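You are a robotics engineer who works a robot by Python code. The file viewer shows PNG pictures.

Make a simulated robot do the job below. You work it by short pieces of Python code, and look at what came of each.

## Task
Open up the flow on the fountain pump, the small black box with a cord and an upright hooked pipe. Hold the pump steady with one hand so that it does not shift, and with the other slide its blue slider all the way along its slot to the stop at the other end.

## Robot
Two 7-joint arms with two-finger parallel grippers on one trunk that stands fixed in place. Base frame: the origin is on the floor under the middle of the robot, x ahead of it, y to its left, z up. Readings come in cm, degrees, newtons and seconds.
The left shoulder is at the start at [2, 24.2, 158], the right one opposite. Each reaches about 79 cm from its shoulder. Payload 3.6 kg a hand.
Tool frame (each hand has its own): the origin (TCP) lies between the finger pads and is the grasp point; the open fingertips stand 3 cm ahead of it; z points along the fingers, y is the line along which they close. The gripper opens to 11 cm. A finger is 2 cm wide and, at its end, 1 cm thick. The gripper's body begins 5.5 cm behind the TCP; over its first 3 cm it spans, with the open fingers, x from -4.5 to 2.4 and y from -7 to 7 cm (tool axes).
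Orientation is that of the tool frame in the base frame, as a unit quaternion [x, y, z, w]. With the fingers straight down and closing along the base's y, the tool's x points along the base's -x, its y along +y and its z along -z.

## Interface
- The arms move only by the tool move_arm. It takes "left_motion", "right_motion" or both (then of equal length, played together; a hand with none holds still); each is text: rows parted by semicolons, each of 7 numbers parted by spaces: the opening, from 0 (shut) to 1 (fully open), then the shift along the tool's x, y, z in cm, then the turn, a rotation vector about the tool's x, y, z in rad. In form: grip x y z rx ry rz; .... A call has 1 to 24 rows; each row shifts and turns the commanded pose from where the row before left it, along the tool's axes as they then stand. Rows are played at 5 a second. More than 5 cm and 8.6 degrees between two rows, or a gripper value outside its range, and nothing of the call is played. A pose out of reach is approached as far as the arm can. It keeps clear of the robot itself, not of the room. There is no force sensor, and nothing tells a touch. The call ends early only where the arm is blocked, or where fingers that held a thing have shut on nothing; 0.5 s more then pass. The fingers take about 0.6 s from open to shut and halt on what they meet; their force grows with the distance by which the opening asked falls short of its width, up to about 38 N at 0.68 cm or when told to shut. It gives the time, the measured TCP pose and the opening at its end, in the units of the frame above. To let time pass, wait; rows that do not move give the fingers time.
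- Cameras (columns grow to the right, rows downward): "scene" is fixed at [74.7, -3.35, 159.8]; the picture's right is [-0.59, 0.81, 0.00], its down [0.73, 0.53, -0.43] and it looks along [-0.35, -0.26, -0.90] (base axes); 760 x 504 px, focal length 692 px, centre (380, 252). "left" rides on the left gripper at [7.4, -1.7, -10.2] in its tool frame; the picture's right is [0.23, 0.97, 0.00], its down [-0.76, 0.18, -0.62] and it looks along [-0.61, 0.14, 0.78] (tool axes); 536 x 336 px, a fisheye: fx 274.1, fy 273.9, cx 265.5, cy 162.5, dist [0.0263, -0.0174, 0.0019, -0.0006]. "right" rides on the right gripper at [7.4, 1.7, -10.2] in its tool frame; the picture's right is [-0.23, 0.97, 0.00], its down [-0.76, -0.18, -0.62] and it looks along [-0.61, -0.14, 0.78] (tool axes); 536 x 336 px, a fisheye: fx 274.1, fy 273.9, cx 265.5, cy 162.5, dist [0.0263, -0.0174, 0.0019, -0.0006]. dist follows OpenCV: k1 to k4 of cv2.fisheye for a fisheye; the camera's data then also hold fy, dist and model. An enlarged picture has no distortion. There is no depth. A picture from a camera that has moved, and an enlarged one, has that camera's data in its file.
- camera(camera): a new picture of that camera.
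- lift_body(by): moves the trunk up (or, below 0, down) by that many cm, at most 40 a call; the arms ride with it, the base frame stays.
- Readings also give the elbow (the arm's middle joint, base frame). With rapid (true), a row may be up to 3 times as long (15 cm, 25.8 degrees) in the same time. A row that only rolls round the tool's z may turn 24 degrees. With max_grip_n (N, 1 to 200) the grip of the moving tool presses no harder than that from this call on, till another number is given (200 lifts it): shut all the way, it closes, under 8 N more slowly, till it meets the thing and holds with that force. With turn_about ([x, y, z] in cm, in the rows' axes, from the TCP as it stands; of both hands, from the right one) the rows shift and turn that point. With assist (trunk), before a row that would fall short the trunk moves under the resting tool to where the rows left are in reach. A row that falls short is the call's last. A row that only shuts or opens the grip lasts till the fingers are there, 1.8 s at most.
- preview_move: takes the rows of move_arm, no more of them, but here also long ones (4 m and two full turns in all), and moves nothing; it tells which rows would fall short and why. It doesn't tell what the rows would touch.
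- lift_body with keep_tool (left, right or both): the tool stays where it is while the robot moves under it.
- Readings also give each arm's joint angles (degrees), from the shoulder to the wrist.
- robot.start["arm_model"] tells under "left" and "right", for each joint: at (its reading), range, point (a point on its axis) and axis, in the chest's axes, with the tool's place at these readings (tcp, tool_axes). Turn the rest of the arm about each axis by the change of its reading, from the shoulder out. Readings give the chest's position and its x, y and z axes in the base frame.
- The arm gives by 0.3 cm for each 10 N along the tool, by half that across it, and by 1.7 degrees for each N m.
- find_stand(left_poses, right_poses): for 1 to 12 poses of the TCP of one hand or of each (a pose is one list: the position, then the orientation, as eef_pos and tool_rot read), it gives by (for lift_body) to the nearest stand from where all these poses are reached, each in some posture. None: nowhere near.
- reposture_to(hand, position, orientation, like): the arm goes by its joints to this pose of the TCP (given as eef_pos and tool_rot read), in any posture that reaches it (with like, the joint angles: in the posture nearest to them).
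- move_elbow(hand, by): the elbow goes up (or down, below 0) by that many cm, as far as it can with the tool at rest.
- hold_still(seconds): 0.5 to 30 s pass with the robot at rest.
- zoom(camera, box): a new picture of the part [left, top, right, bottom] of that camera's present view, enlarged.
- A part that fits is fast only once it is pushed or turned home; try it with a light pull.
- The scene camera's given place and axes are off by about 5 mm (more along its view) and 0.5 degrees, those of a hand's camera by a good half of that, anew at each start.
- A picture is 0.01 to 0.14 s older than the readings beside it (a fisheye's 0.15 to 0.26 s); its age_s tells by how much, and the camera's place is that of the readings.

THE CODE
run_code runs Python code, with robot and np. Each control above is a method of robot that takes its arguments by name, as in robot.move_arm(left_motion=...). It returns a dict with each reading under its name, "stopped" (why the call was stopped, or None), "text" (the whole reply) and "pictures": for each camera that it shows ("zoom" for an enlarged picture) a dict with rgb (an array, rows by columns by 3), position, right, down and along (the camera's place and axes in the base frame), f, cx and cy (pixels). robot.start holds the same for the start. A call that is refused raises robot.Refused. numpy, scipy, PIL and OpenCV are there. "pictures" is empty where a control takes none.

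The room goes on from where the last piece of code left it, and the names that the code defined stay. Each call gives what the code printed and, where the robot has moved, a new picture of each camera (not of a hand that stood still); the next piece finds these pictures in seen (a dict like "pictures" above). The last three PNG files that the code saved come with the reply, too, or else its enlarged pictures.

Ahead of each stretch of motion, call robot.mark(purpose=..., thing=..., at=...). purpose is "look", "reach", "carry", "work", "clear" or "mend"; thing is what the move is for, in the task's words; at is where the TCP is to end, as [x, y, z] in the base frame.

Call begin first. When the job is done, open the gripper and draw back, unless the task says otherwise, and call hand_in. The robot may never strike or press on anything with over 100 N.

Request:
begin()

```text
The code runs in /workdir/runs/start0.
clock: 0.0
left_eef_pos: [34.11, 6.75, 104.79]
left_tool_rot: [0.0, 1.0, 0.001, 0.0]
left_grip_width: 11.0
left_joint angles: [8.2, -4.3, -28.3, 79.0, 34.1, -106.9, 62.6]
left_elbow: [9.17, 20.42, 127.43]
right_eef_pos: [31.75, -26.27, 103.55]
right_tool_rot: [-0.001, 1.0, -0.001, -0.001]
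right_grip_width: 11.0
right_joint angles: [17.1, 40.8, -55.7, 91.2, 63.0, -83.4, 66.6]
right_elbow: [11.03, -42.61, 134.29]
trunk travel left (down, up): [-69.3, 7.0]
chest position: [0.14, -0.05, 157.96]
chest axes: [[1.0, 0.0, -0.0016], [0.0, 1.0, 0.0001], [0.0016, -0.0001, 1.0]]
at 0 s; pictures: scene, right, left
```

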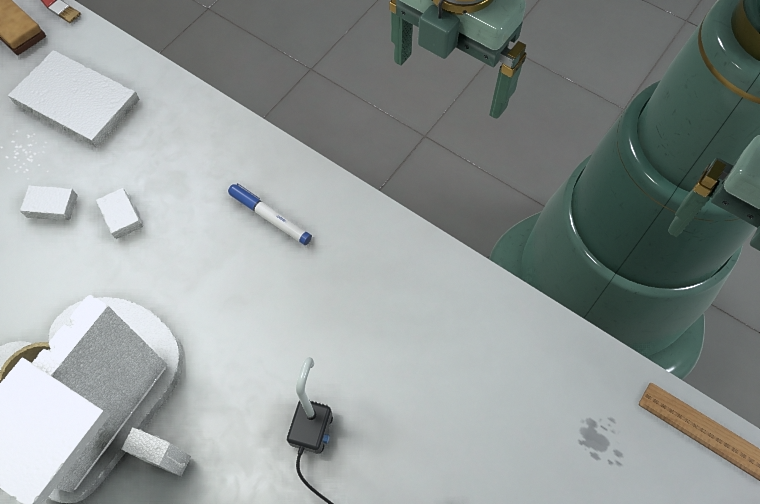

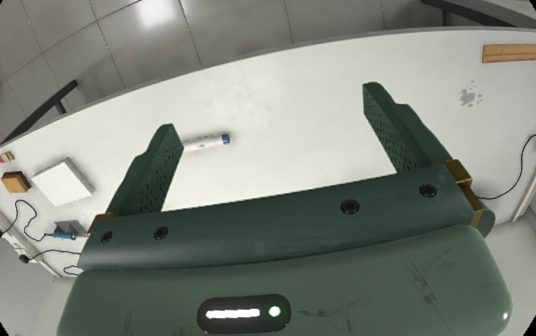

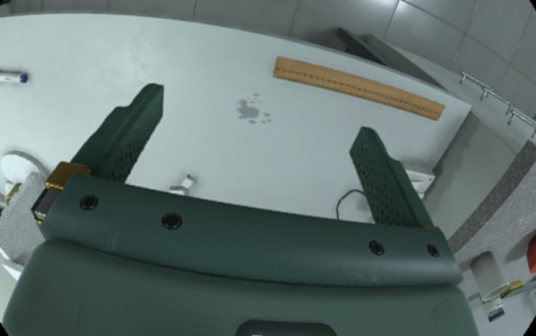

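```python
r=robot.zoom(camera="scene", box=[260,345,380,465])
z=r['pictures']['zoom']
print({k:v for k,v in z.items() if k!='rgb'}, z['rgb'].shape)
print(r['text'])
print(robot.start.keys())
for c,p in robot.start['pictures'].items(): print(c,{k:v for k,v in p.items() if k!='rgb'})
print(robot.start['arm_model'])
r2=robot.zoom(camera="scene", box=[280,395,345,460])
```

```text
{'position': array([ 74.7 ,  -3.35, 159.8 ]), 'right': array([-0.5922,  0.8058,  0.    ]), 'down': array([ 0.7264,  0.5338, -0.4328]), 'along': array([-0.3488, -0.2563, -0.9015]), 'f': 2907.9, 'cx': 632.0, 'cy': -390.6, 'age_s': 0.032} (504, 760, 3)
4.20 times; it has an f, cx and cy of its own
dict_keys(['stopped', 'text', 'clock', 'left_eef_pos', 'left_tool_rot', 'left_grip_width', 'left_joint angles', 'left_elbow', 'right_eef_pos', 'right_tool_rot', 'right_grip_width', 'right_joint angles', 'right_elbow', 'trunk travel left (down, up)', 'chest position', 'chest axes', 'pictures', 'arm_model'])
scene {'position': array([ 74.7 ,  -3.35, 159.8 ]), 'right': array([-0.5922,  0.8058,  0.    ]), 'down': array([ 0.7264,  0.5338, -0.4328]), 'along': array([-0.3488, -0.2563, -0.9015]), 'f': 692.4, 'cx': 380.0, 'cy': 252.0, 'age_s': 0.032}
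right {'position': array([ 24.45, -24.59, 113.75]), 'right': array([ 0.2257,  0.9742, -0.0026]), 'down': array([ 0.7627, -0.1751,  0.6225]), 'along': array([ 0.6061, -0.1425, -0.7826]), 'f': 274.1, 'cx': 265.5, 'cy': 162.5, 'fy': 273.9, 'dist': array([ 0.0263, -0.0174,  0.0019, -0.0006]), 'model': 'fisheye', 'age_s': 0.181}
left {'position': array([ 26.96,   5.17, 115.07]), 'right': array([-2.279e-01,  9.737e-01,  5.000e-04]), 'down': array([0.7618, 0.178 , 0.6229]), 'along': array([ 0.6064,  0.1424, -0.7824]), 'f': 274.1, 'cx': 265.5, 'cy': 162.5, 'fy': 273.9, 'dist': array([ 0.0263, -0.0174,  0.0019, -0.0006]), 'model': 'fisheye', 'age_s': 0.249}
{'left': {'at': [8.17, -4.26, -28.33, 79.02, 34.13, -106.89, 62.62], 'range': [[-66.0, 170.0], [-23.0, 147.0], [-147.0, 147.0], [2.0, 144.0], [-164.0, 164.0], [-164.0, 164.0], [-172.0, 172.0]], 'point': [[1.96, 17.39, 0.02], [1.96, 24.19, 0.02], [3.29, 23.5, -9.22], [8.91, 20.49, -30.31], [16.93, 16.13, -33.51], [34.11, 6.75, -34.11], [34.12, 6.75, -39.61]], 'axis': [[0.0, -1.0, 0.0001], [0.9898, 0.0, 0.1424], [-0.142, 0.0744, 0.9871], [-0.479, -0.8778, -0.0028], [-0.8774, 0.4787, 0.0308], [-0.7697, -0.3981, 0.499], [-0.0017, 0.0003, 1.0]], 'slides': [False, False, False, False, False, False, False], 'tcp': [34.14, 6.75, -53.11], 'tool_axes': [[-1.0, 0.0001, -0.0017], [0.0001, 1.0, -0.0003], [0.0017, -0.0003, -1.0]]}, 'right': {'at': [17.1, 40.82, -55.67, 91.15, 63.04, -83.39, 66.62], 'range': [[-66.0, 170.0], [-23.0, 147.0], [-147.0, 147.0], [2.0, 144.0], [-164.0, 164.0], [-164.0, 164.0], [-172.0, 172.0]], 'point': [[1.96, -17.35, 0.03], [1.96, -24.15, 0.03], [4.04, -30.27, -6.74], [10.94, -42.72, -23.56], [18.02, -38.71, -28.78], [31.59, -26.22, -35.35], [31.61, -26.23, -40.85]], 'axis': [[0.0, -1.0, 0.0001], [-0.9557, 0.0,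 -0.2942], [0.2227, -0.6537, -0.7232], [0.6808, -0.4267, 0.5953], [0.6932, 0.638, -0.3355], [0.7966, -0.3432, -0.4976], [0.0027, -0.0013, -1.0]], 'slides': [False, False, False, False, False, False, False], 'tcp': [31.65, -26.24, -54.35], 'tool_axes': [[-1.0, -0.0014, -0.0027], [-0.0014, 1.0, -0.0013], [0.0027, -0.0013, -1.0]]}}
at 0 s; pictures: 002_zoom.png, 003_zoom.png
```

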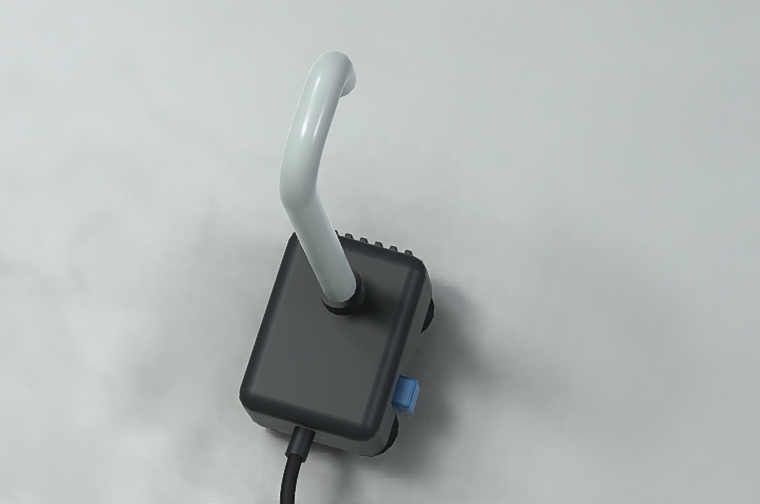

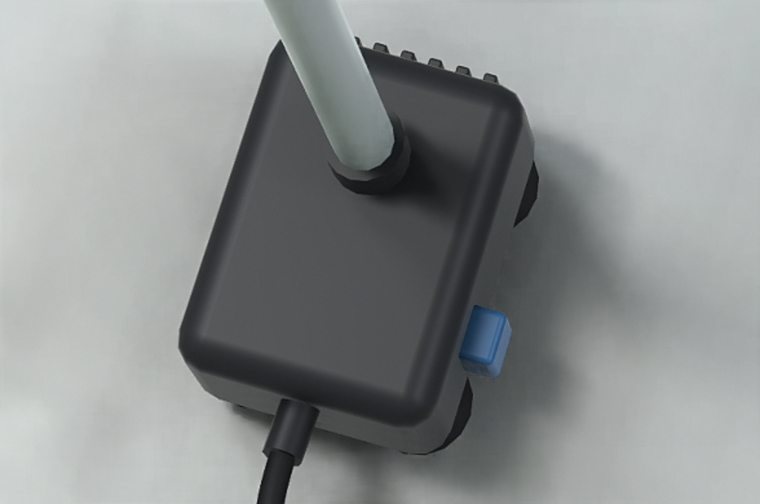

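```python
import cv2
from PIL import Image
from scipy.spatial.transform import Rotation as R
def ray(p,u,v):
    if p.get('model')=='fisheye':
        K=np.array([[p['f'],0,p['cx']],[0,p['fy'],p['cy']],[0,0,1]])
        x,y=cv2.fisheye.undistortPoints(np.array([[[u,v]]],float),K,np.array(p['dist']))[0,0]
    else:
        x=(u-p['cx'])/p['f']; y=(v-p['cy'])/p.get('fy',p['f'])
    d=x*np.array(p['right'])+y*np.array(p['down'])+np.array(p['along'])
    return np.array(p['position'],float), d/np.linalg.norm(d)
def proj(p,X):
    d=np.array(X,float)-p['position']
    c=np.array([d@p['right'],d@p['down'],d@p['along']])
    if p.get('model')=='fisheye':
        K=np.array([[p['f'],0,p['cx']],[0,p['fy'],p['cy']],[0,0,1]])
        return cv2.fisheye.projectPoints(c.reshape(1,1,3),np.zeros(3),np.zeros(3),K,np.array(p['dist']))[0][0,0]
    return np.array([p['cx']+p['f']*c[0]/c[2],p['cy']+p.get('fy',p['f'])*c[1]/c[2]])
def tri(rays):
    A=np.zeros((3,3));b=np.zeros(3)
    for o,d in rays:
        M=np.eye(3)-np.outer(d,d);A+=M;b+=M@o
    X=np.linalg.solve(A,b)
    return X,[round(float(np.linalg.norm(np.cross(X-o,d))),2) for o,d in rays]
def onz(p,u,v,z):
    o,d=ray(p,u,v); return o+d*(z-o[2])/d[2]
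S=robot.start['pictures']
Z1=z;Z2=r2['pictures']['zoom']
zl=robot.zoom(camera="left", box=[225,45,375,140])['pictures']['zoom']
zl2=robot.zoom(camera="left", box=[140,150,230,205])['pictures']['zoom']
zs=robot.zoom(camera="scene", box=[560,370,760,500])['pictures']['zoom']
print(tri([ray(S['scene'],307,239),ray(S['right'],227,139),ray(S['left'],24,77)]))
print(tri([ray(S['scene'],651,383),ray(S['right'],483,45),ray(S['left'],277,56)]))
print(tri([ray(S['scene'],639,405),ray(S['right'],482,63),ray(S['left'],273,77)]))
print(tri([ray(S['scene'],594,439),ray(S['right'],468,97),ray(S['left'],249,112)]))
```

```text
(array([ 46.81999919, -36.13121232,  77.01447233]), [0.22, 0.12, 0.12])
(array([37.49615953,  9.60050443, 76.07496431]), [0.8, 0.58, 0.27])
(array([40.79814545,  9.74032832, 76.10962225]), [0.72, 0.57, 0.24])
(array([47.42377826,  7.4249829 , 75.98288377]), [0.58, 0.48, 0.31])
at 0 s; pictures: 004_zoom.png, 005_zoom.png, 006_zoom.png
```

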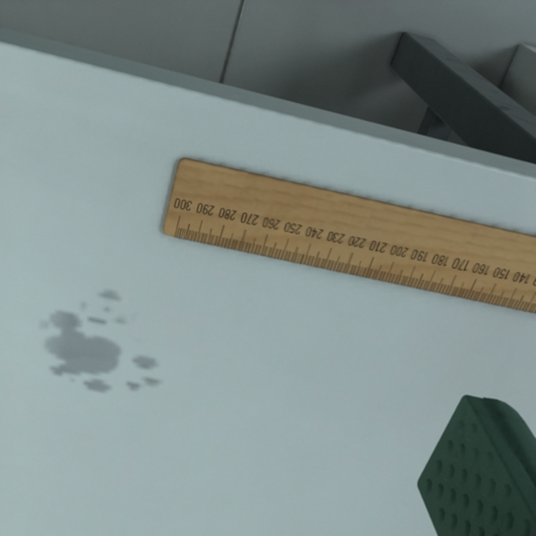

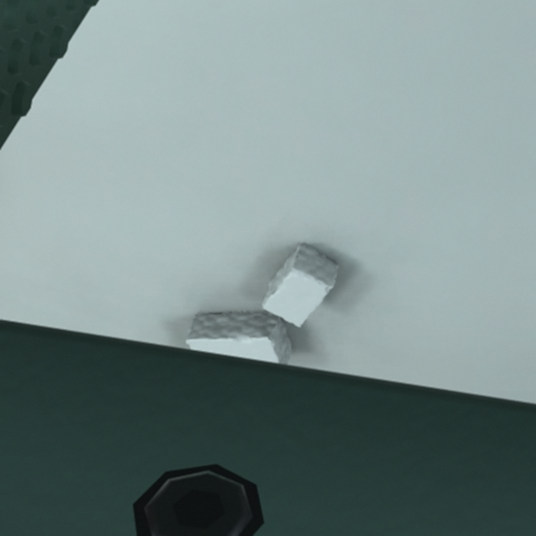

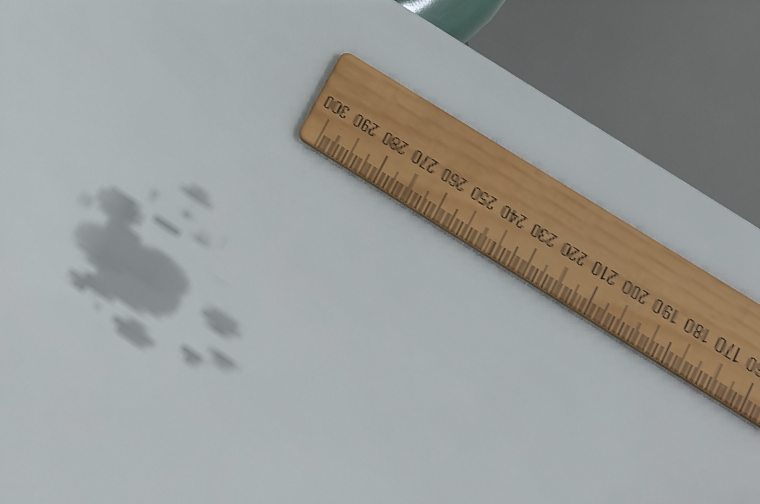

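```python
np.set_printoptions(precision=2,suppress=True)
print('ruler', [ (zz,np.linalg.norm(onz(zs,316,142,zz)-onz(zs,743,413,zz))) for zz in (75,76,77)])
for zz in (80,80.5,81):
    P=[onz(Z2,*uv,zz) for uv in [(280,25),(523,88),(427,427),(174,357)]]
    print(zz,P,[np.linalg.norm(P[i]-P[i-1]) for i in range(4)], np.degrees(np.arctan2(*(P[2]-P[1])[1::-1])),np.degrees(np.arctan2(*(P[3]-P[0])[1::-1])),np.degrees(np.arctan2(*(P[2]-P[3])[1::-1])))
    print(' pipe base',onz(Z2,370,155,zz))
    print(' down corner', proj(Z2,[*P[2][:2],76.5]),proj(Z2,[*P[1][:2],76.5]))
for zz in (78,79,80): print('slider',zz,[onz(Z2,*uv,zz) for uv in [(474,305),(506,313),(491,365),(459,357)]])
for zz in (86,88,90,92,94): print('pipe',zz,onz(Z1,298,195,zz),onz(Z1,332,62,zz))
print(onz(S['scene'],188,462,78),onz(S['scene'],184,365,78),onz(S['scene'],330,503,76),onz(S['scene'],298,465,76))
print('foam', onz(zl2,300,285,77),onz(zl2,235,340,77))
print('cord', onz(S['left'],337,210,76),onz(S['left'],355,190,76), onz(S['right'],480,198,76), onz(S['right'],520,170,76), onz(S['right'],535,135,76))
```

```text
ruler [(75, np.float64(14.50064868521567)), (76, np.float64(14.329650469588124)), (77, np.float64(14.158652253960584))]
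80 [array([ 64.52, -22.41,  80.  ]), array([ 63.11, -18.89,  80.  ]), array([ 67.82, -16.98,  80.  ]), array([ 69.22, -20.57,  80.  ])] [np.float64(5.044826521247048), np.float64(3.7866675944921337), np.float64(5.078461458307043), np.float64(3.856983473091422)] 22.168826554507284 21.37394830384404 111.35954617753062
 pipe base [ 65.24 -20.11  80.  ]
 down corner [445.69 467.34] [537.58 140.2 ]
80.5 [array([ 64.59, -22.29,  80.5 ]), array([ 63.19, -18.8 ,  80.5 ]), array([ 67.86, -16.89,  80.5 ]), array([ 69.26, -20.46,  80.5 ])] [np.float64(5.01321733251744), np.float64(3.7629416070579684), np.float64(5.046641524357756), np.float64(3.8328169099768212)] 22.16882655450733 21.37394830384396 111.35954617753069
 pipe base [ 65.3 -20.   80.5]
 down corner [448.35 473.16] [539.65 147.73]
81 [array([ 64.65, -22.17,  81.  ]), array([ 63.26, -18.7 ,  81.  ]), array([ 67.9 , -16.81,  81.  ]), array([ 69.29, -20.35,  81.  ])] [np.float64(4.98160814378782), np.float64(3.739215619623804), np.float64(5.014821590408458), np.float64(3.8086503468622084)] 22.168826554507298 21.373948303843942 111.3595461775306
 pipe base [ 65.36 -19.9   81.  ]
 down corner [451.01 478.98] [541.72 155.26]
slider 78 [array([ 65.83, -17.86,  78.  ]), array([ 65.64, -17.4 ,  78.  ]), array([ 66.37, -17.11,  78.  ]), array([ 66.56, -17.57,  78.  ])]
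slider 79 [array([ 65.94, -17.69,  79.  ]), array([ 65.75, -17.23,  79.  ]), array([ 66.47, -16.94,  79.  ]), array([ 66.66, -17.4 ,  79.  ])]
slider 80 [array([ 66.05, -17.51,  80.  ]), array([ 65.86, -17.06,  80.  ]), array([ 66.57, -16.78,  80.  ]), array([ 66.76, -17.22,  80.  ])]
pipe 86 [ 64.66 -21.37  86.  ] [ 61.4  -22.88  86.  ]
pipe 88 [ 64.93 -20.88  88.  ] [ 61.76 -22.35  88.  ]
pipe 90 [ 65.2  -20.39  90.  ] [ 62.12 -21.82  90.  ]
pipe 92 [ 65.48 -19.9   92.  ] [ 62.48 -21.29  92.  ]
pipe 94 [ 65.75 -19.41  94.  ] [ 62.84 -20.76  94.  ]
[ 77.53 -28.53  78.  ] [ 69.43 -36.78  78.  ] [ 71.32 -12.93  76.  ] [ 70.23 -18.54  76.  ]
foam [64.43 -1.42 77.  ] [67.7  -3.56 77.  ]
cord [66.64 30.57 76.  ] [60.1 31.9 76. ] [77.11 19.04 76.  ] [70.59 31.26 76.  ] [59.8  32.15 76.  ]
at 0 s; pictures: none, as the robot has not moved
```

```python
th=np.radians(21.7)
U=np.array([np.cos(th),np.sin(th),0]);V=np.array([-np.sin(th),np.cos(th),0]);W=np.array([0,0,1.])
C=np.array([66.2,-19.6,0])
def frame(zd,xd):
    zd=np.array(zd,float);zd/=np.linalg.norm(zd);xd=np.array(xd,float);xd=xd-zd*(xd@zd);xd/=np.linalg.norm(xd)
    return R.from_matrix(np.c_[xd,np.cross(zd,xd),zd])
def pose(p,Rr): return [float(a) for a in list(p)+list(Rr.as_quat())]
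for t in (30,45,60):
  for up in (1,-1):
    a=np.radians(t)
    zr=V*np.sin(a)-W*np.cos(a); Rr=frame(zr,up*W); pr=C-0.6*V+78.5*W-3*zr
    zl_=-V*np.sin(a)-W*np.cos(a); Rl=frame(zl_,up*W); pl=C+2.6*V+79*W-3*zl_
    out=[]
    for kw in (dict(right_poses=[pose(pr,Rr)]),dict(left_poses=[pose(pl,Rl)])):
        try: out.append(robot.find_stand(**kw)['text'])
        except robot.Refused as e: out.append(str(e))
    print(t,up,out)
zf=robot.zoom(camera="scene", box=[0,280,260,504])['pictures']['zoom']
zf2=robot.zoom(camera="left", box=[0,140,80,290])['pictures']['zoom']
zg=robot.zoom(camera="scene", box=[370,0,550,125])['pictures']['zoom']
```

```text
30 1 ['by: -60.0', 'by: -60.0']
30 -1 ['by: -60.0', 'by: -60.0']
45 1 ['by: None', 'by: -60.0']
45 -1 ['by: None', 'by: -60.0']
60 1 ['by: None', 'by: -60.0']
60 -1 ['by: None', 'by: -60.0']
at 0 s; pictures: scene, 019_zoom.png, 020_zoom.png, 021_zoom.png
```

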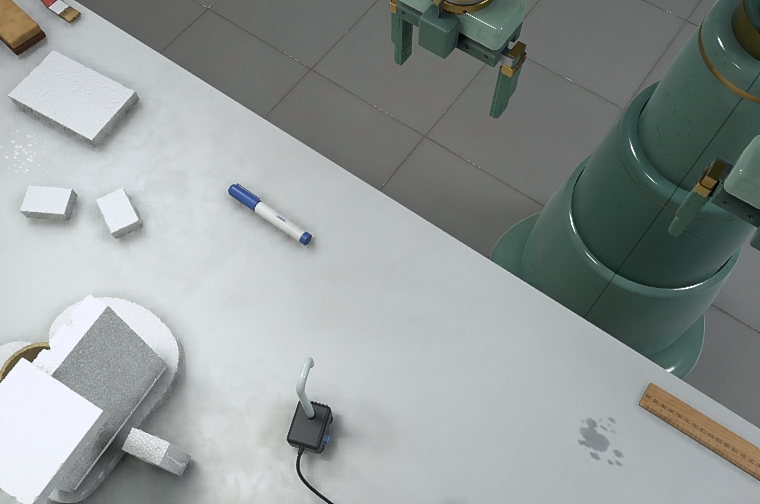

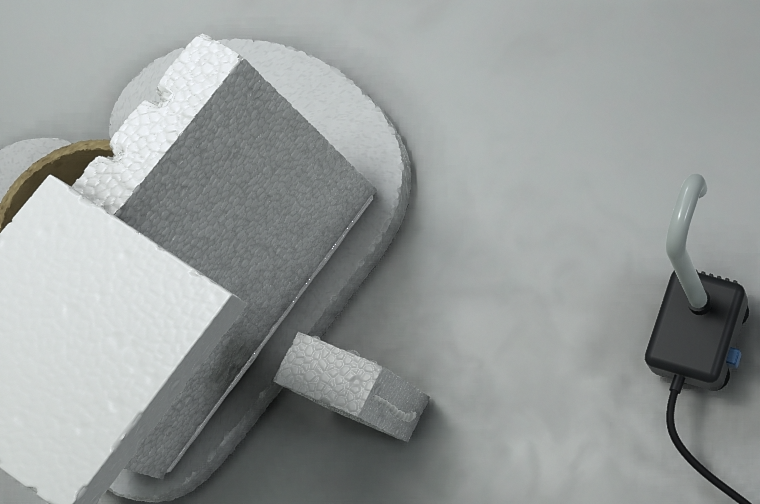

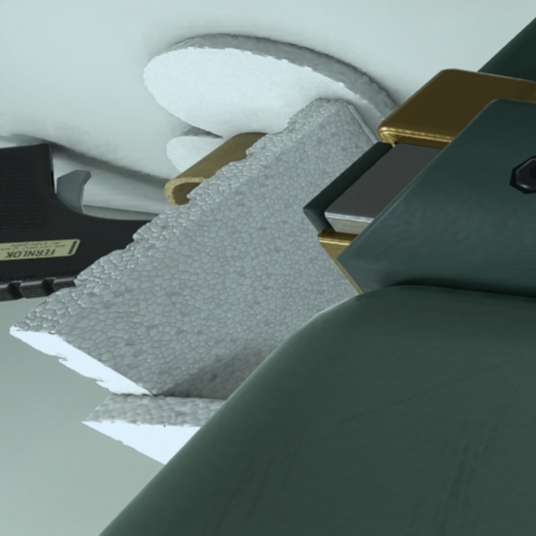

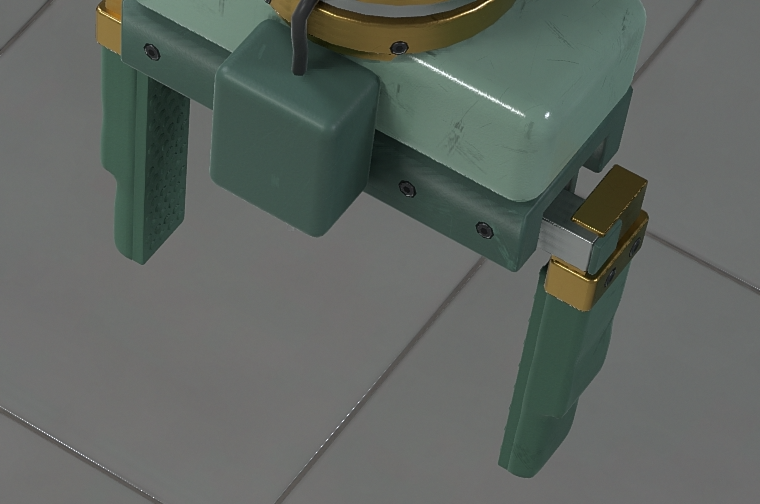

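```python
for a,b in [((243,57),(155,395)),((203,35),(10,330)),((53,175),(84,424)),((375,195),(352,105))]:
    print(tri([ray(zf,*a),ray(zf2,*b)]))
for zz in (90,95,100): print(zz,onz(zf,235,293,zz),onz(zf,80,500,zz),onz(zf,300,333,zz-10),onz(zf,380,367,zz-10))
def fs(**kw):
    try: return robot.find_stand(**kw)['text']
    except robot.Refused as e: return str(e)
# right: tilt t sideways (about U), lean b back toward robot (about V)
for t,b in [(20,0),(25,0),(35,0),(40,0),(0,30),(0,60),(0,80),(30,30),(45,45)]:
    a=np.radians(t);bb=np.radians(b)
    zr=(V*np.sin(a)-W*np.cos(a))*np.cos(bb)+U*np.sin(bb)
    print(t,b,[fs(right_poses=[pose(C-0.6*V+78.5*W-3*zr,frame(zr,up*W))]) for up in (1,-1)])
```

```text
(array([ 71.92, -34.89, 100.78]), [2.01, 2.01])
(array([ 70.91, -40.87,  97.88]), [0.19, 0.19])
(array([ 78.77, -40.1 ,  99.77]), [0.17, 0.17])
(array([ 70.78, -38.3 ,  78.35]), [0.13, 0.13])
90 [ 78.39 -35.1   90.  ] [ 88.45 -33.98  90.  ] [ 78.4  -35.51  80.  ] [ 77.22 -31.07  80.  ]
95 [ 78.13 -32.82  95.  ] [ 87.46 -31.79  95.  ] [ 78.16 -33.5   85.  ] [ 77.06 -29.33  85.  ]
100 [ 77.86 -30.55 100.  ] [ 86.48 -29.59 100.  ] [ 77.93 -31.48  90.  ] [ 76.91 -27.6   90.  ]
20 0 ['by: -60.0', 'by: -60.0']
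25 0 ['by: -60.0', 'by: -60.0']
35 0 ['by: -60.0', 'by: -60.0']
40 0 ['by: -60.0', 'by: -60.0']
0 30 ['by: -50.0', 'by: -50.0']
0 60 ['by: -50.0', 'by: -50.0']
0 80 ['by: -50.0', 'by: -50.0']
30 30 ['by: -60.0', 'by: -60.0']
45 45 ['by: -60.0', 'by: -60.0']
at 0 s; pictures: scene
```

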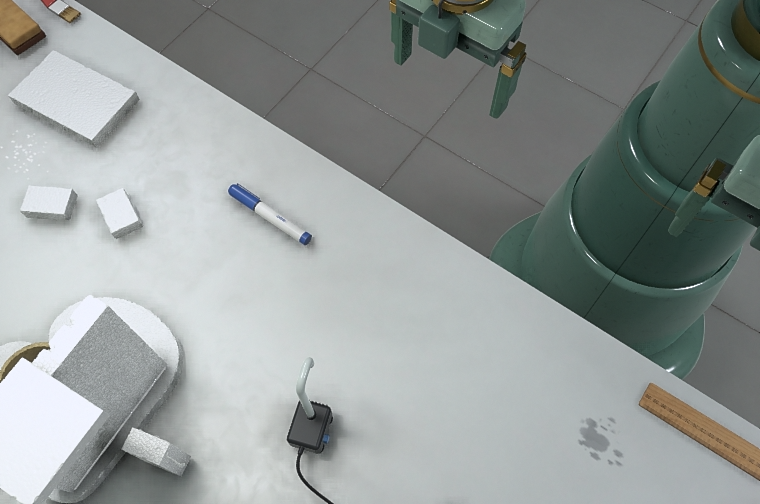

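```python
ims=[robot.zoom(camera="scene", box=[280,395,345,460])['pictures']['zoom']['rgb'].astype(float) for i in range(4)]
m=np.mean(ims,0)
e=(np.clip((m-20)/110,0,1)**0.8*255).astype(np.uint8)
Image.fromarray(e[20:504,140:600]).resize((1150,1210),Image.LANCZOS).save('enh.png')
```

```text
at 0 s; pictures: enh.png
```

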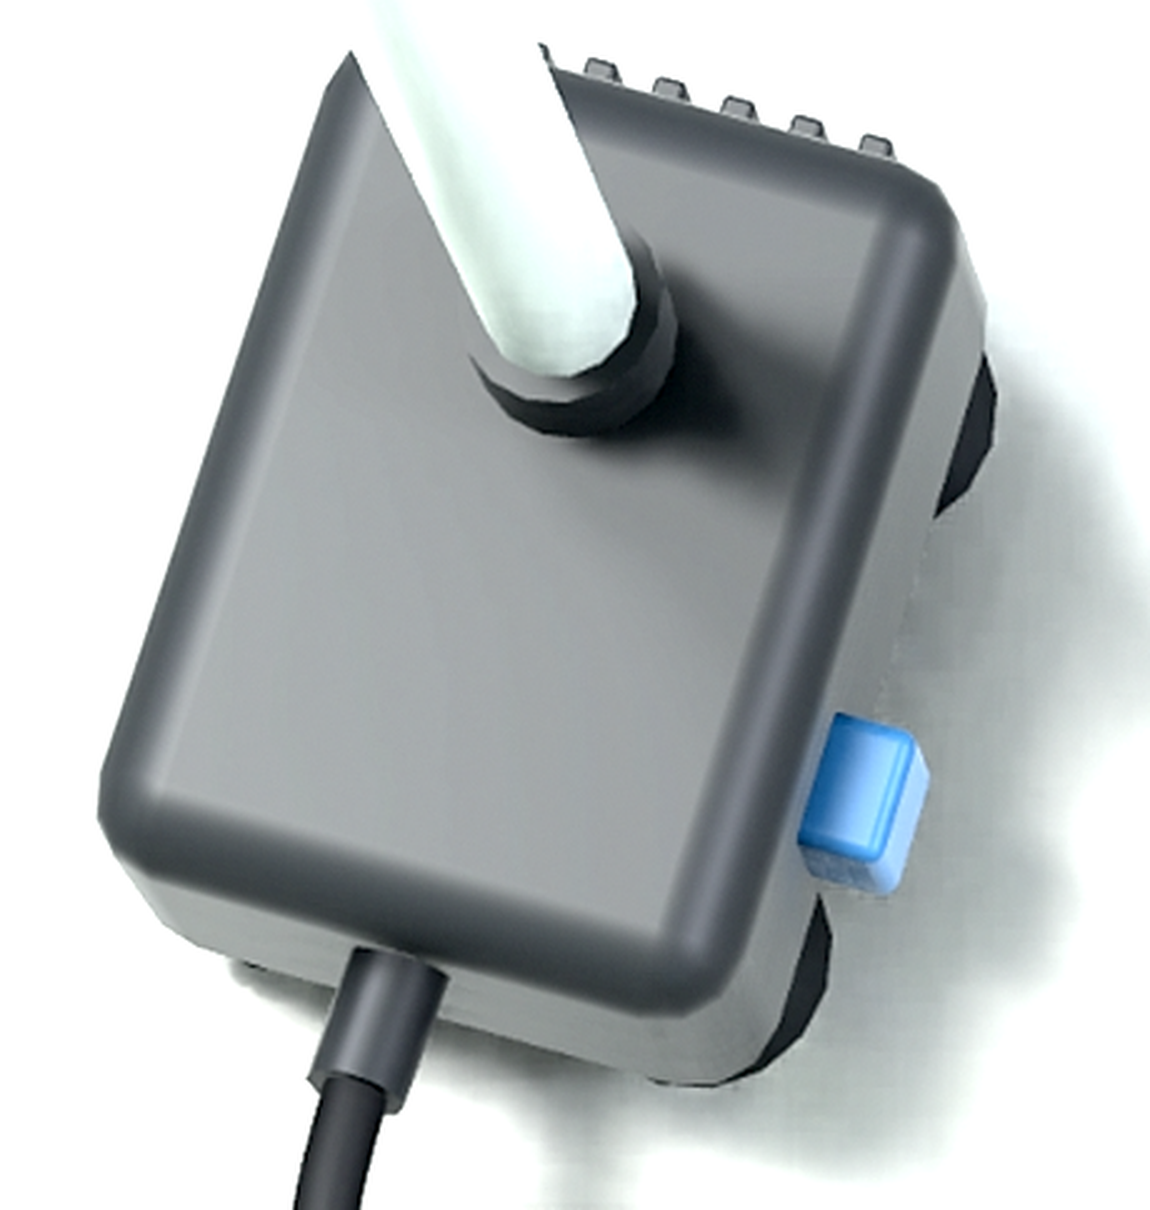

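```python
import time
t0=time.time()
Rh=frame([1,0,-0.3],[0,0,-1])
zd=Rh.as_matrix()[:,2]
for wz in (88,100,115):
    print(wz,[(wx,fs(right_poses=[pose(np.array([wx,-24.2,wz])+19*zd,Rh)])[4:]) for wx in (35,40,45,50,55,58,61,64,67,70,73)],time.time()-t0)
```

```text
88 [(35, '-40.0'), (40, '-40.0'), (45, '-40.0'), (50, '-50.0'), (55, '-50.0'), (58, '-60.0'), (61, '-60.0'), (64, '-60.0'), (67, '-60.0'), (70, '-60.0'), (73, 'None')] 1.1535847187042236
100 [(35, '-30.0'), (40, '-30.0'), (45, '-40.0'), (50, '-40.0'), (55, '-50.0'), (58, '-50.0'), (61, '-60.0'), (64, '-60.0'), (67, '-60.0'), (70, '-60.0'), (73, '-60.0')] 2.254040479660034
115 [(35, '-10.0'), (40, '-20.0'), (45, '-20.0'), (50, '-30.0'), (55, '-40.0'), (58, '-50.0'), (61, '-60.0'), (64, '-60.0'), (67, '-60.0'), (70, '-60.0'), (73, 'None')] 3.3828558921813965
at 0 s; pictures: scene
```

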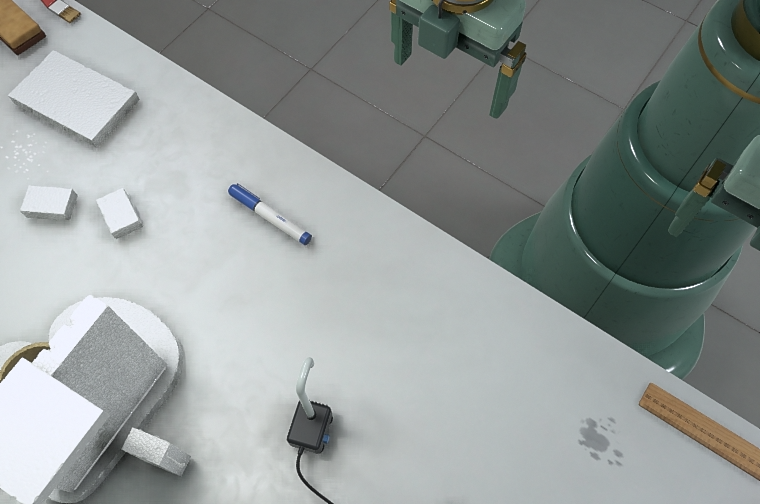

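```python
f1=robot.zoom(camera="scene", box=[655,150,760,245])['pictures']['zoom']
f2=robot.zoom(camera="left", box=[335,115,425,205])['pictures']['zoom']
f3=robot.zoom(camera="left", box=[95,72,185,162])['pictures']['zoom']
```

```text
at 0 s; pictures: 080_zoom.png, 081_zoom.png, 082_zoom.png
```

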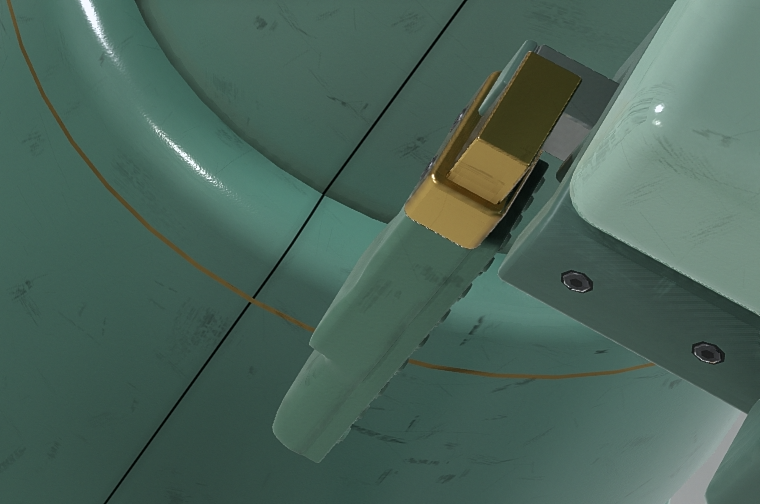

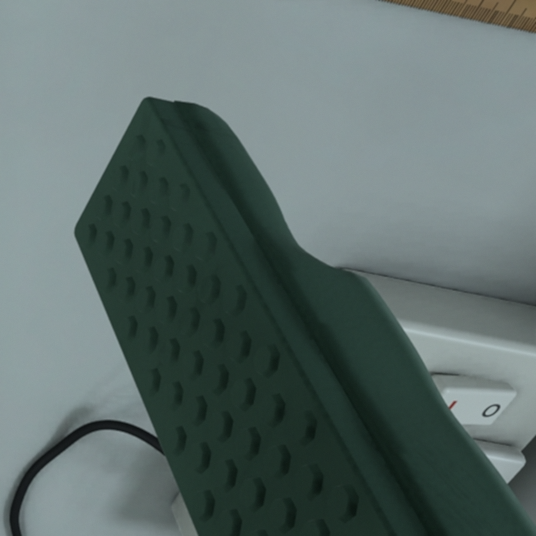

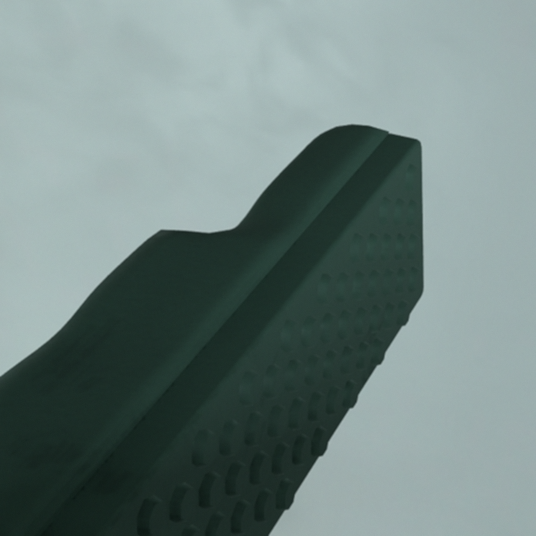

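```python
from scipy.optimize import least_squares
AM=robot.start['arm_model']
def fk(h,q):
    m=AM[h];T=np.eye(4);pts=[]
    for i in range(7):
        p=np.array(m['point'][i]);a=np.array(m['axis'][i]);a/=np.linalg.norm(a)
        pts.append(T[:3,:3]@p+T[:3,3])
        Ri=R.from_rotvec(a*np.radians(q[i]-m['at'][i])).as_matrix()
        Ti=np.eye(4);Ti[:3,:3]=Ri;Ti[:3,3]=p-Ri@p;T=T@Ti
    return T[:3,:3]@np.array(m['tcp'])+T[:3,3],T[:3,:3]@np.array(m['tool_axes']).T,pts
def ik(h,p,Rr,q0,chest,Rc=np.eye(3),w=0.002):
    pl=Rc.T@(np.array(p)-chest);Rl=Rc.T@Rr.as_matrix();rg=np.array(AM[h]['range'])
    def f(q):
        a,b,_=fk(h,q);return np.r_[a-pl,30*R.from_matrix(b.T@Rl).as_rotvec(),w*(q-q0)]
    s=least_squares(f,np.clip(q0,rg[:,0]+1,rg[:,1]-1),bounds=(rg[:,0],rg[:,1]))
    return s.x,np.linalg.norm(s.fun[:6]),Rc@fk(h,s.x)[2][3]+chest
def RR(e): 
    a=np.radians(e);return frame(U*np.cos(a)-W*np.sin(a),W)
def RL(e):
    a=np.radians(e);return frame(-V*np.cos(a)-W*np.sin(a),-U)
st=robot.start
for h,Rt,wr in (('right',RR(28),[38,-31,122.5]),('left',RL(35),[45,6,124])):
    R0=R.from_quat(st[h+'_tool_rot']);p0=np.array(st[h+'_eef_pos']);q=np.array(st[h+'_joint angles'])
    for dz in np.linspace(0,-30,7): q,er,el=ik(h,p0,R0,q,np.array([0,0,158+dz]))
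    print(h,'lowered',q,er,el)
    rv=(R0.inv()*Rt).as_rotvec();print('rv',rv,np.degrees(np.linalg.norm(rv)))
    w0=p0-19*R0.as_matrix()[:,2]
    for s in np.linspace(0,1,9)[1:]:
        Rs=R0*R.from_rotvec(rv*s);p=w0+(np.array(wr)-w0)*s+19*Rs.as_matrix()[:,2]
        q,er,el=ik(h,p,Rs,q,np.array([0,0,128]));print(s,p,q,round(er,2),el)
print(robot.preview_move(right_motion="1 -10 0 -5 0 0 -1.5")['text'])
```

```text
right lowered [  50.26   61.06  -56.12  130.73  118.59 -124.76  106.37] 0.000408945848669852 [ 16.24 -50.28 118.27]
rv [-1.45  0.28  2.4 ] 161.5744966692496
0.125 [ 32.39 -23.4  103.86] [  47.56   60.26  -52.31  128.94  117.04 -113.46  115.5 ] 0.0 [ 16.07 -50.09 117.55]
0.25 [ 34.06 -20.75 104.76] [  44.77   59.13  -48.27  127.11  113.88 -102.13  124.92] 0.0 [ 15.93 -49.81 116.71]
0.375 [ 36.67 -18.74 106.15] [ 42.14  57.73 -44.24 125.24 109.05 -91.27 135.31] 0.0 [ 15.84 -49.44 115.8 ]
0.5 [ 39.98 -17.66 107.86] [ 39.74  56.09 -40.31 123.33 102.39 -81.43 147.34] 0.0 [ 15.81 -48.99 114.86]
0.625 [ 43.69 -17.75 109.66] [ 37.54  54.13 -36.39 121.39  93.74 -73.43 161.65] 0.0 [ 15.82 -48.42 113.85]
0.75 [ 47.43 -19.04 111.35] [  26.6    -6.62   15.7   119.38   86.37 -138.59  172.  ] 0.03 [ 18.4  -21.34 101.5 ]
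0.875 [ 50.83 -21.47 112.71] [  30.72  -14.11   22.89  117.36   68.53 -128.29  172.  ] 0.0 [ 19.88 -17.65 103.16]
1.0 [ 53.59 -24.8  113.58] [  36.3   -21.35   31.46  115.29   50.47 -117.35  172.  ] 0.0 [ 21.51 -14.21 105.64]
left lowered [   6.78  -23.    -20.17  117.77   48.85 -164.     81.43] 9.23258016440838 [  8.02  11.07 100.22]
rv [ 0.95 -0.18 -0.35] 58.91979816690953
0.125 [ 35.95   4.42 104.95] [  12.94  -23.    -18.83  112.49   59.78 -164.     91.31] 7.91 [ 11.    11.13 101.01]
0.25 [ 37.88   2.15 105.39] [  19.08  -23.    -17.61  107.87   69.64 -164.    100.2 ] 6.0 [ 13.86  11.18 102.11]
0.375 [ 39.89  -0.04 106.09] [  38.59    0.35  -34.85  106.64  107.77 -156.88  132.19] 0.0 [ 23.3   22.71 105.12]
0.5 [ 41.97  -2.1  107.05] [  36.06   -6.7   -27.81  103.36   94.71 -149.48  120.33] 0.0 [ 22.19  19.2  104.62]
0.625 [ 44.11  -4.   108.25] [  36.09  -10.44  -23.89   99.98   84.12 -137.87  109.73] 0.0 [ 22.06  17.37 104.97]
0.75 [ 46.3   -5.71 109.68] [  37.05  -12.77  -21.12   96.47   77.   -126.66  101.97] 0.0 [ 22.32  16.27 105.56]
0.875 [ 48.52  -7.2  111.3 ] [  38.37  -14.66  -18.62   92.83   72.03 -116.3    95.87] 0.0 [ 22.72  15.39 106.26]
1.0 [ 50.75  -8.46 113.1 ] [  39.93  -16.38  -16.12   89.03   68.45 -106.58   90.68] 0.0 [ 23.18  14.61 107.04]
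every row is in reach
at 0 s; pictures: scene
```

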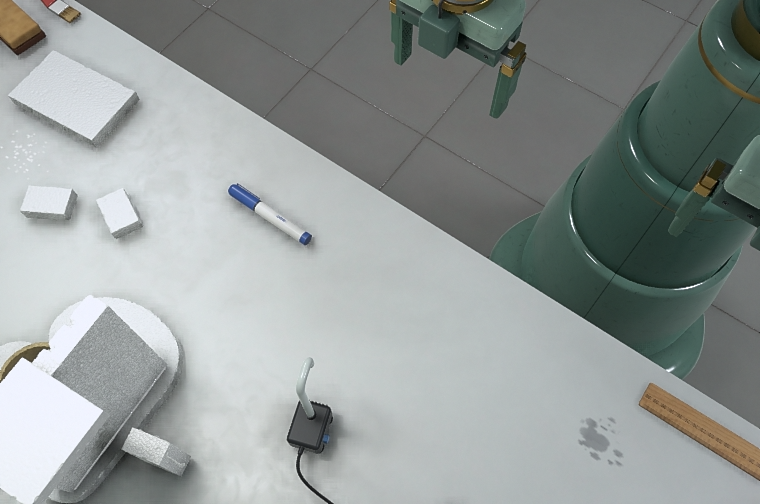

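```python
rng=np.random.default_rng(0)
def enum(h,p,Rr,chest,Rc,n=25):
    rg=np.array(AM[h]['range']);out=[]
    for i in range(n):
        q,er,el=ik(h,p,Rr,rng.uniform(rg[:,0],rg[:,1]),chest,Rc,w=0.0005)
        if er<0.1: out.append((el[2],q.round(0),el.round(0)))
    for o in sorted(out,key=lambda a:a[0]): print('  ',o[1],o[2])
Rc=R.from_euler('y',18,degrees=True).as_matrix();ch=np.array([13,0,99.])
pR=C-1.4*U+78*W-3*RR(28).as_matrix()[:,2]
pL=C+2.6*V+1.5*U+78*W-3*RL(35).as_matrix()[:,2]
print('right',pR);enum('right',pR,RR(28),ch,Rc)
print('left',pL);enum('left',pL,RL(35),ch,Rc)
print(fs(right_poses=[pose(pR,RR(28))],left_poses=[pose(pL,RL(35))]))
```

```text
right [ 62.44 -21.1   79.41]
   [ 37. -18.  19. 123. 163. 106. -72.] [ 27. -15.  71.]
   [ 39. -23.  23. 123. 160. 108. -78.] [ 28. -13.  72.]
   [  39.  -23.   23.  123.   49. -108.  171.] [ 28. -13.  72.]
   [  38.   39.  -21.  123.   50.  -71. -140.] [ 26. -43.  76.]
   [  71.   61.  -66.  123.   37.  -53. -109.] [ 29. -50.  89.]
   [-66. 119.  62. 123.  21. -45. -80.] [ 32. -50.  99.]
   [ 135.   50. -145.  123.  164.   44.  104.] [ 35. -47. 106.]
   [ 136.   49. -147.  123.  163.   45.  107.] [ 35. -47. 107.]
   [-34. 147.  16. 123.  -6. -49. -21.] [ 38. -40. 112.]
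   [-34. 147.  16. 123. 148.  49. 133.] [ 38. -40. 112.]
left [ 65.72 -14.35  79.72]
   [ 60. -23. -16.  73.  57. -91.  78.] [36. 11. 79.]
   [ 60. -23. -16.  73.  57. -91.  78.] [36. 11. 79.]
   [ 71.  -5. -44.  73.  73. -72.  90.] [41. 20. 81.]
   [ 77.   1. -57.  73.  78. -63.  93.] [43. 22. 84.]
   [ 78.   1. -57.  73.  79. -62.  93.] [43. 22. 84.]
   [  78.    1.  -58.   73. -134.   62. -120.] [43. 22. 84.]
   [ 96.   7. -87.  73.  92. -39.  95.] [46. 25. 92.]
   [ 98.   7. -89.  73.  93. -37.  95.] [46. 25. 93.]
   [ 105.    7. -100.   73.  -94.   28. -101.] [46. 25. 96.]
   [ 107.    6. -103.   73.  -90.   25. -101.] [46. 25. 97.]
   [ 107.    6. -103.   73.  103.  -25.   92.] [46. 25. 97.]
   [ 115.    3. -116.   73.  121.  -15.   80.] [ 46.  23. 101.]
   [ 126.   -5. -136.   73.   34.   10.  172.] [ 45.  20. 106.]
by: -60.0
at 0 s; pictures: scene
```

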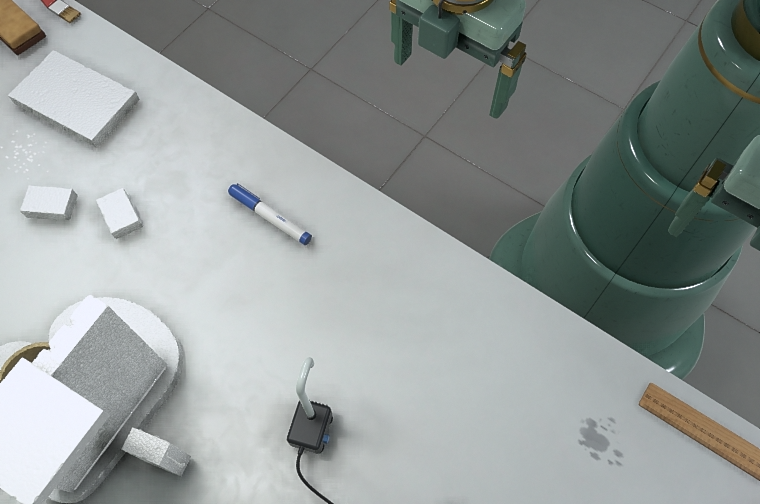

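```python
last=robot.start
def cur(h): return np.array(last[h+'_eef_pos'],float),R.from_quat(last[h+'_tool_rot'])
def rows(h,poses,grips):
    p,Rr=cur(h);out=[]
    if np.isscalar(grips): grips=[grips]*len(poses)
    for (p2,R2),g in zip(poses,grips):
        d=Rr.inv().apply(p2-p);rv=(Rr.inv()*R2).as_rotvec()
        out.append("%.3f %.3f %.3f %.3f %.5f %.5f %.5f"%(g,*d,*rv));p,Rr=p2,R2
    return "; ".join(out)
def line(a,b,n,ease=False):
    rv=(a[1].inv()*b[1]).as_rotvec();s=np.linspace(0,1,n+1)[1:]
    if ease: s=0.5*s+0.5*(3*s**2-2*s**3)
    return [(a[0]+(b[0]-a[0])*t,a[1]*R.from_rotvec(rv*t)) for t in s]
p0,R0=cur('right')
pr1=np.array([56,-23.7,109.])
PR=[(p0+(pr1-p0)*s, R.from_rotvec(-V*np.radians(60)*s)*R0*R.from_rotvec([0,0,-np.radians(196)*s])) for s in np.linspace(0,1,25)[1:]]
pl1=np.array([48,-6,109.5])
PL=line(cur('left'),(pl1,RL(35)),24)
print(np.degrees((PR[-1][1].inv()*RR(28)).as_rotvec()))
for h,P in (('right',PR),('left',PL)):
    q=np.array(last[h+'_joint angles'])
    for i,(p,Rs) in enumerate(P):
        q,er,el=ik(h,p,Rs,q,np.array([0,0,158.]))
        if i%4==3: print(h,i,q.round(0),round(er,2),el)
    for dz in range(5,45,5):
        q,er,el=ik(h,p,Rs,q,np.array([0,0,158.-dz]))
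    print('  low',q.round(0),round(er,2),el)
mr=rows('right',PR,list(np.linspace(1,0.66,7)[1:])+[0.66]*18)
ml=rows('left',PL,list(np.linspace(1,0,9)[1:])+[0]*16)
print(robot.preview_move(left_motion=ml,right_motion=mr)['text'])
```

```text
[ 0.17  2.14 -5.58]
right 3 [ 21.  43. -60.  90.  58. -70.  31.] 0.0 [ 12.33 -43.37 135.56]
right 7 [ 26.  44. -65.  88.  51. -56.  -2.] 0.0 [ 13.84 -43.8  136.7 ]
right 11 [ 32.  44. -73.  84.  43. -41. -31.] 0.0 [ 15.67 -43.77 137.81]
right 15 [ 38.  42. -80.  78.  28. -27. -54.] 0.0 [ 17.62 -43.04 138.55]
right 19 [ 38.  38. -79.  69.   3. -16. -70.] 0.0 [ 18.6  -41.31 137.76]
right 23 [ 31.  30. -60.  57. -32.  -2. -91.] 0.0 [ 17.86 -37.45 134.53]
  low [  95.   60.  -96.  110.   63.  -45. -114.] 0.0 [ 19.89 -49.82 119.42]
left 3 [  10.   -5.  -26.   77.   38. -100.   60.] 0.0 [ 10.04  20.33 127.99]
left 7 [ 12.  -5. -24.  75.  42. -92.  56.] 0.0 [ 11.13  20.09 128.34]
left 11 [ 14.  -6. -21.  71.  46. -83.  52.] 0.0 [ 12.23  19.68 128.76]
left 15 [ 17.  -8. -19.  65.  51. -74.  45.] 0.0 [ 13.43  19.04 129.32]
left 19 [ 20. -10. -16.  58.  57. -65.  37.] 0.0 [ 14.88  18.13 130.12]
left 23 [ 24. -12. -12.  47.  66. -57.  24.] 0.0 [ 16.84  16.9  131.43]
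  low [  44.  -14.  -16.   99.   80. -122.  108.] 0.0 [24.84 15.62 98.4 ]
every row is in reach
at 0 s; pictures: scene
```

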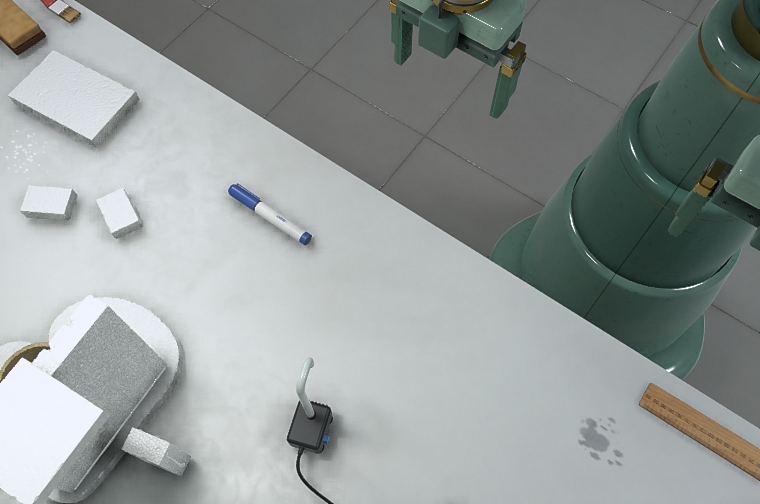

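```python
pr1=np.array([56,-23.7,106.])
PR=[(p0+(pr1-p0)*s, R.from_rotvec(-V*np.radians(60)*s)*R0*R.from_rotvec([0,0,-np.radians(196)*s])) for s in np.linspace(0,1,25)[1:]]
pl1=np.array([55,-5,106.])
PL=line(cur('left'),(pl1,RL(35)),24)
for D in (15,18):
  for h,P in (('right',PR),('left',PL)):
    q=np.array(last[h+'_joint angles'])
    for dz in np.linspace(0,D,5): q,er,el=ik(h,*cur(h),q,np.array([0,0,158.-dz]))
    print(D,h,'start',q.round(0),round(er,2),el)
    for i,(p,Rs) in enumerate(P):
        q,er,el=ik(h,p,Rs,q,np.array([0,0,158.-D]))
        if i%6==5: print(h,i,q.round(0),round(er,2),el)
    for dz in np.linspace(D,40,5):
        q,er,el=ik(h,p,Rs,q,np.array([0,0,158.-dz]))
    print('  low',q.round(0),round(er,2),el)
```

```text
15 right start [  26.   53.  -54.  117.   86. -107.   87.] 0.0 [ 12.62 -47.75 125.38]
right 5 [ 27.  53. -52. 114.  72. -89.  28.] 0.0 [ 12.84 -47.7  125.45]
right 11 [ 30.  53. -56. 108.  58. -67. -28.] 0.0 [ 13.87 -47.58 125.97]
right 17 [ 37.  52. -65.  99.  42. -44. -76.] 0.0 [ 15.94 -46.95 126.7 ]
right 23 [  43.   47.  -72.   86.   12.  -23. -108.] 0.0 [ 18.57 -44.88 126.41]
  low [  75.   60.  -76.  110.   60.  -50. -118.] 0.0 [ 19.75 -49.64 114.07]
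15 left start [   4.  -23.  -14.  105.   38. -149.   69.] 0.0 [  6.96  11.35 114.88]
left 5 [  12.  -21.   -9.   97.   44. -136.   67.] 0.0 [ 10.83  12.39 115.38]
left 11 [  19.  -19.   -6.   87.   48. -118.   62.] 0.0 [ 14.16  13.61 116.16]
left 17 [ 25. -18.  -2.  74.  51. -98.  53.] 0.0 [ 17.24  14.21 117.55]
left 23 [ 34. -19.   3.  55.  56. -77.  39.] 0.0 [ 20.9   14.42 120.05]
  low [  48.  -23.    1.   81.   67. -117.   84.] 0.0 [ 25.24  12.03 100.93]
18 right start [  30.   55.  -54.  121.   91. -111.   91.] 0.0 [ 13.28 -48.46 123.82]
right 5 [ 28.  54. -50. 118.  77. -94.  30.] 0.0 [ 13.15 -48.2  123.35]
right 11 [ 31.  54. -52. 112.  62. -73. -27.] 0.0 [ 13.83 -47.98 123.51]
right 17 [ 36.  53. -59. 104.  47. -50. -78.] 0.0 [ 15.55 -47.43 124.06]
right 23 [  43.   49.  -69.   91.   21.  -27. -115.] 0.0 [ 18.25 -45.77 124.25]
  low [  70.   59.  -70.  110.   61.  -52. -121.] 0.0 [ 19.7  -49.44 112.75]
18 left start [   6.  -23.  -15.  108.   51. -164.   82.] 0.4 [  7.79  11.28 112.07]
left 5 [  15.  -18.  -13.  100.   57. -147.   81.] 0.0 [ 12.21  13.79 112.29]
left 11 [  21.  -15.  -11.   91.   57. -124.   72.] 0.0 [ 15.37  15.45 113.08]
left 17 [  26.  -15.   -8.   78.   56. -102.   62.] 0.0 [ 17.93  15.62 114.46]
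left 23 [ 33. -17.  -3.  61.  59. -81.  48.] 0.0 [ 20.86  15.17 116.72]
  low [  48.  -20.   -2.   81.   69. -115.   86.] 0.0 [ 25.59  13.18 100.63]
at 0 s; pictures: none, as the robot has not moved
```

```python
robot.mark(purpose="reach",thing="fountain pump",at=[56,-23.7,106])
last=robot.lift_body(by=-14,keep_tool="both");print(last['text'])
p0,R0=cur('right')
PR=[(p0+(pr1-p0)*s, R.from_rotvec(-V*np.radians(60)*s)*R0*R.from_rotvec([0,0,-np.radians(196)*s])) for s in np.linspace(0,1,25)[1:]]
PL=line(cur('left'),(pl1,RL(35)),24)
mr=rows('right',PR,list(np.linspace(1,0.66,7)[1:])+[0.66]*18)
ml=rows('left',PL,list(np.linspace(1,0,9)[1:])+[0]*16)
pv=robot.preview_move(left_motion=ml,right_motion=mr)['text'];print(pv)
if last['stopped'] is None and pv.startswith('every row'):
    last=robot.move_arm(left_motion=ml,right_motion=mr);print(last['text'])
```

```text
clock: 0.6
left_eef_pos: [34.13, 6.72, 104.8]
left_tool_rot: [0.0, 1.0, 0.001, 0.0]
left_grip_width: 11.0
left_joint angles: [8.1, -4.4, -28.1, 79.7, 34.4, -107.9, 62.9]
left_elbow: [8.82, 20.47, 127.35]
left hand out of reach, approached as far as the arm can: row 1
right_eef_pos: [31.77, -26.29, 103.54]
right_tool_rot: [-0.001, 1.0, 0.0, -0.001]
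right_grip_width: 11.0
right_joint angles: [17.1, 41.1, -55.4, 91.9, 63.4, -84.0, 67.0]
right_elbow: [10.88, -42.62, 134.04]
trunk travel left (down, up): [-68.7, 7.6]
chest position: [0.19, -0.08, 157.63]
chest axes: [[1.0, 0.0, -0.0017], [0.0, 1.0, 0.0002], [0.0017, -0.0002, 1.0]]
left hand would fall short: row 20, 21, 22, 23, 24 (row 20: the arm is stretched; short by 0.7 cm and 2.0 degrees; the last pose is in reach with the trunk moved by -15.0 cm; with assist the robot looks for a place from which the rows are in reach)
at 1 s; pictures: scene
```

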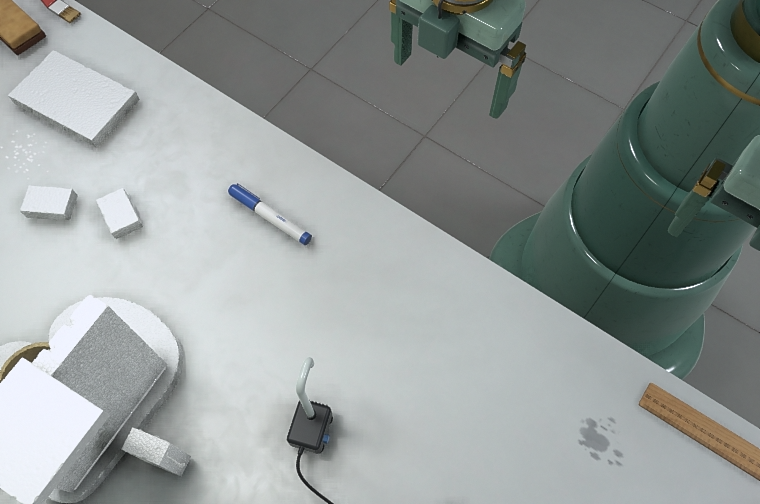

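```python
p0,R0=cur('right')
pr1=np.array([54,-24.5,108.]);pl1=np.array([48,-4,109.])
PR=[(p0+(pr1-p0)*s, R.from_rotvec(-V*np.radians(52)*s)*R0*R.from_rotvec([0,0,-np.radians(198)*s])) for s in np.linspace(0,1,25)[1:]]
PL=line(cur('left'),(pl1,RL(35)),24)
q=np.array(last['right_joint angles'])
for p,Rs in PR: q,er,el=ik('right',p,Rs,q,np.array(last['chest position']))
print(q)
mr=rows('right',PR,list(np.linspace(1,0.66,7)[1:])+[0.66]*18)
ml=rows('left',PL,list(np.linspace(1,0,9)[1:])+[0]*16)
pv=robot.preview_move(left_motion=ml,right_motion=mr)['text'];print(pv)
if pv.startswith('every row') and q[5]<-8:
    robot.mark(purpose="reach",thing="fountain pump",at=[float(a) for a in pr1])
    last=robot.move_arm(left_motion=ml,right_motion=mr);print(last['text'])
```

```text
[ 40.55  36.56 -81.27  64.04  -7.51 -11.54 -94.95]
every row is in reach
clock: 5.9
left_eef_pos: [48.07, -4.02, 108.88]
left_tool_rot: [-0.167, 0.872, -0.452, 0.084]
left_grip_width: 0.01
left_joint angles: [22.7, -8.7, -14.9, 50.9, 69.7, -58.0, 26.2]
left_elbow: [16.34, 18.81, 130.27]
right_eef_pos: [53.87, -24.42, 108.0]
right_tool_rot: [0.888, 0.142, 0.426, -0.094]
right_grip_width: 7.3
right_joint angles: [41.2, 37.1, -82.1, 65.2, -6.2, -12.6, -95.2]
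right_elbow: [20.11, -40.51, 137.6]
left joints allow a turn about the tool's z of: [200.0, -20.0]
right joints allow a turn about the tool's z of: [350.0, -170.0]
trunk travel left (down, up): [-68.7, 7.6]
chest position: [0.04, 0.11, 157.41]
chest axes: [[1.0, 0.0, -0.0017], [0.0, 1.0, 0.0], [0.0017, 0.0, 1.0]]
at 6 s; pictures: scene, right, left
```

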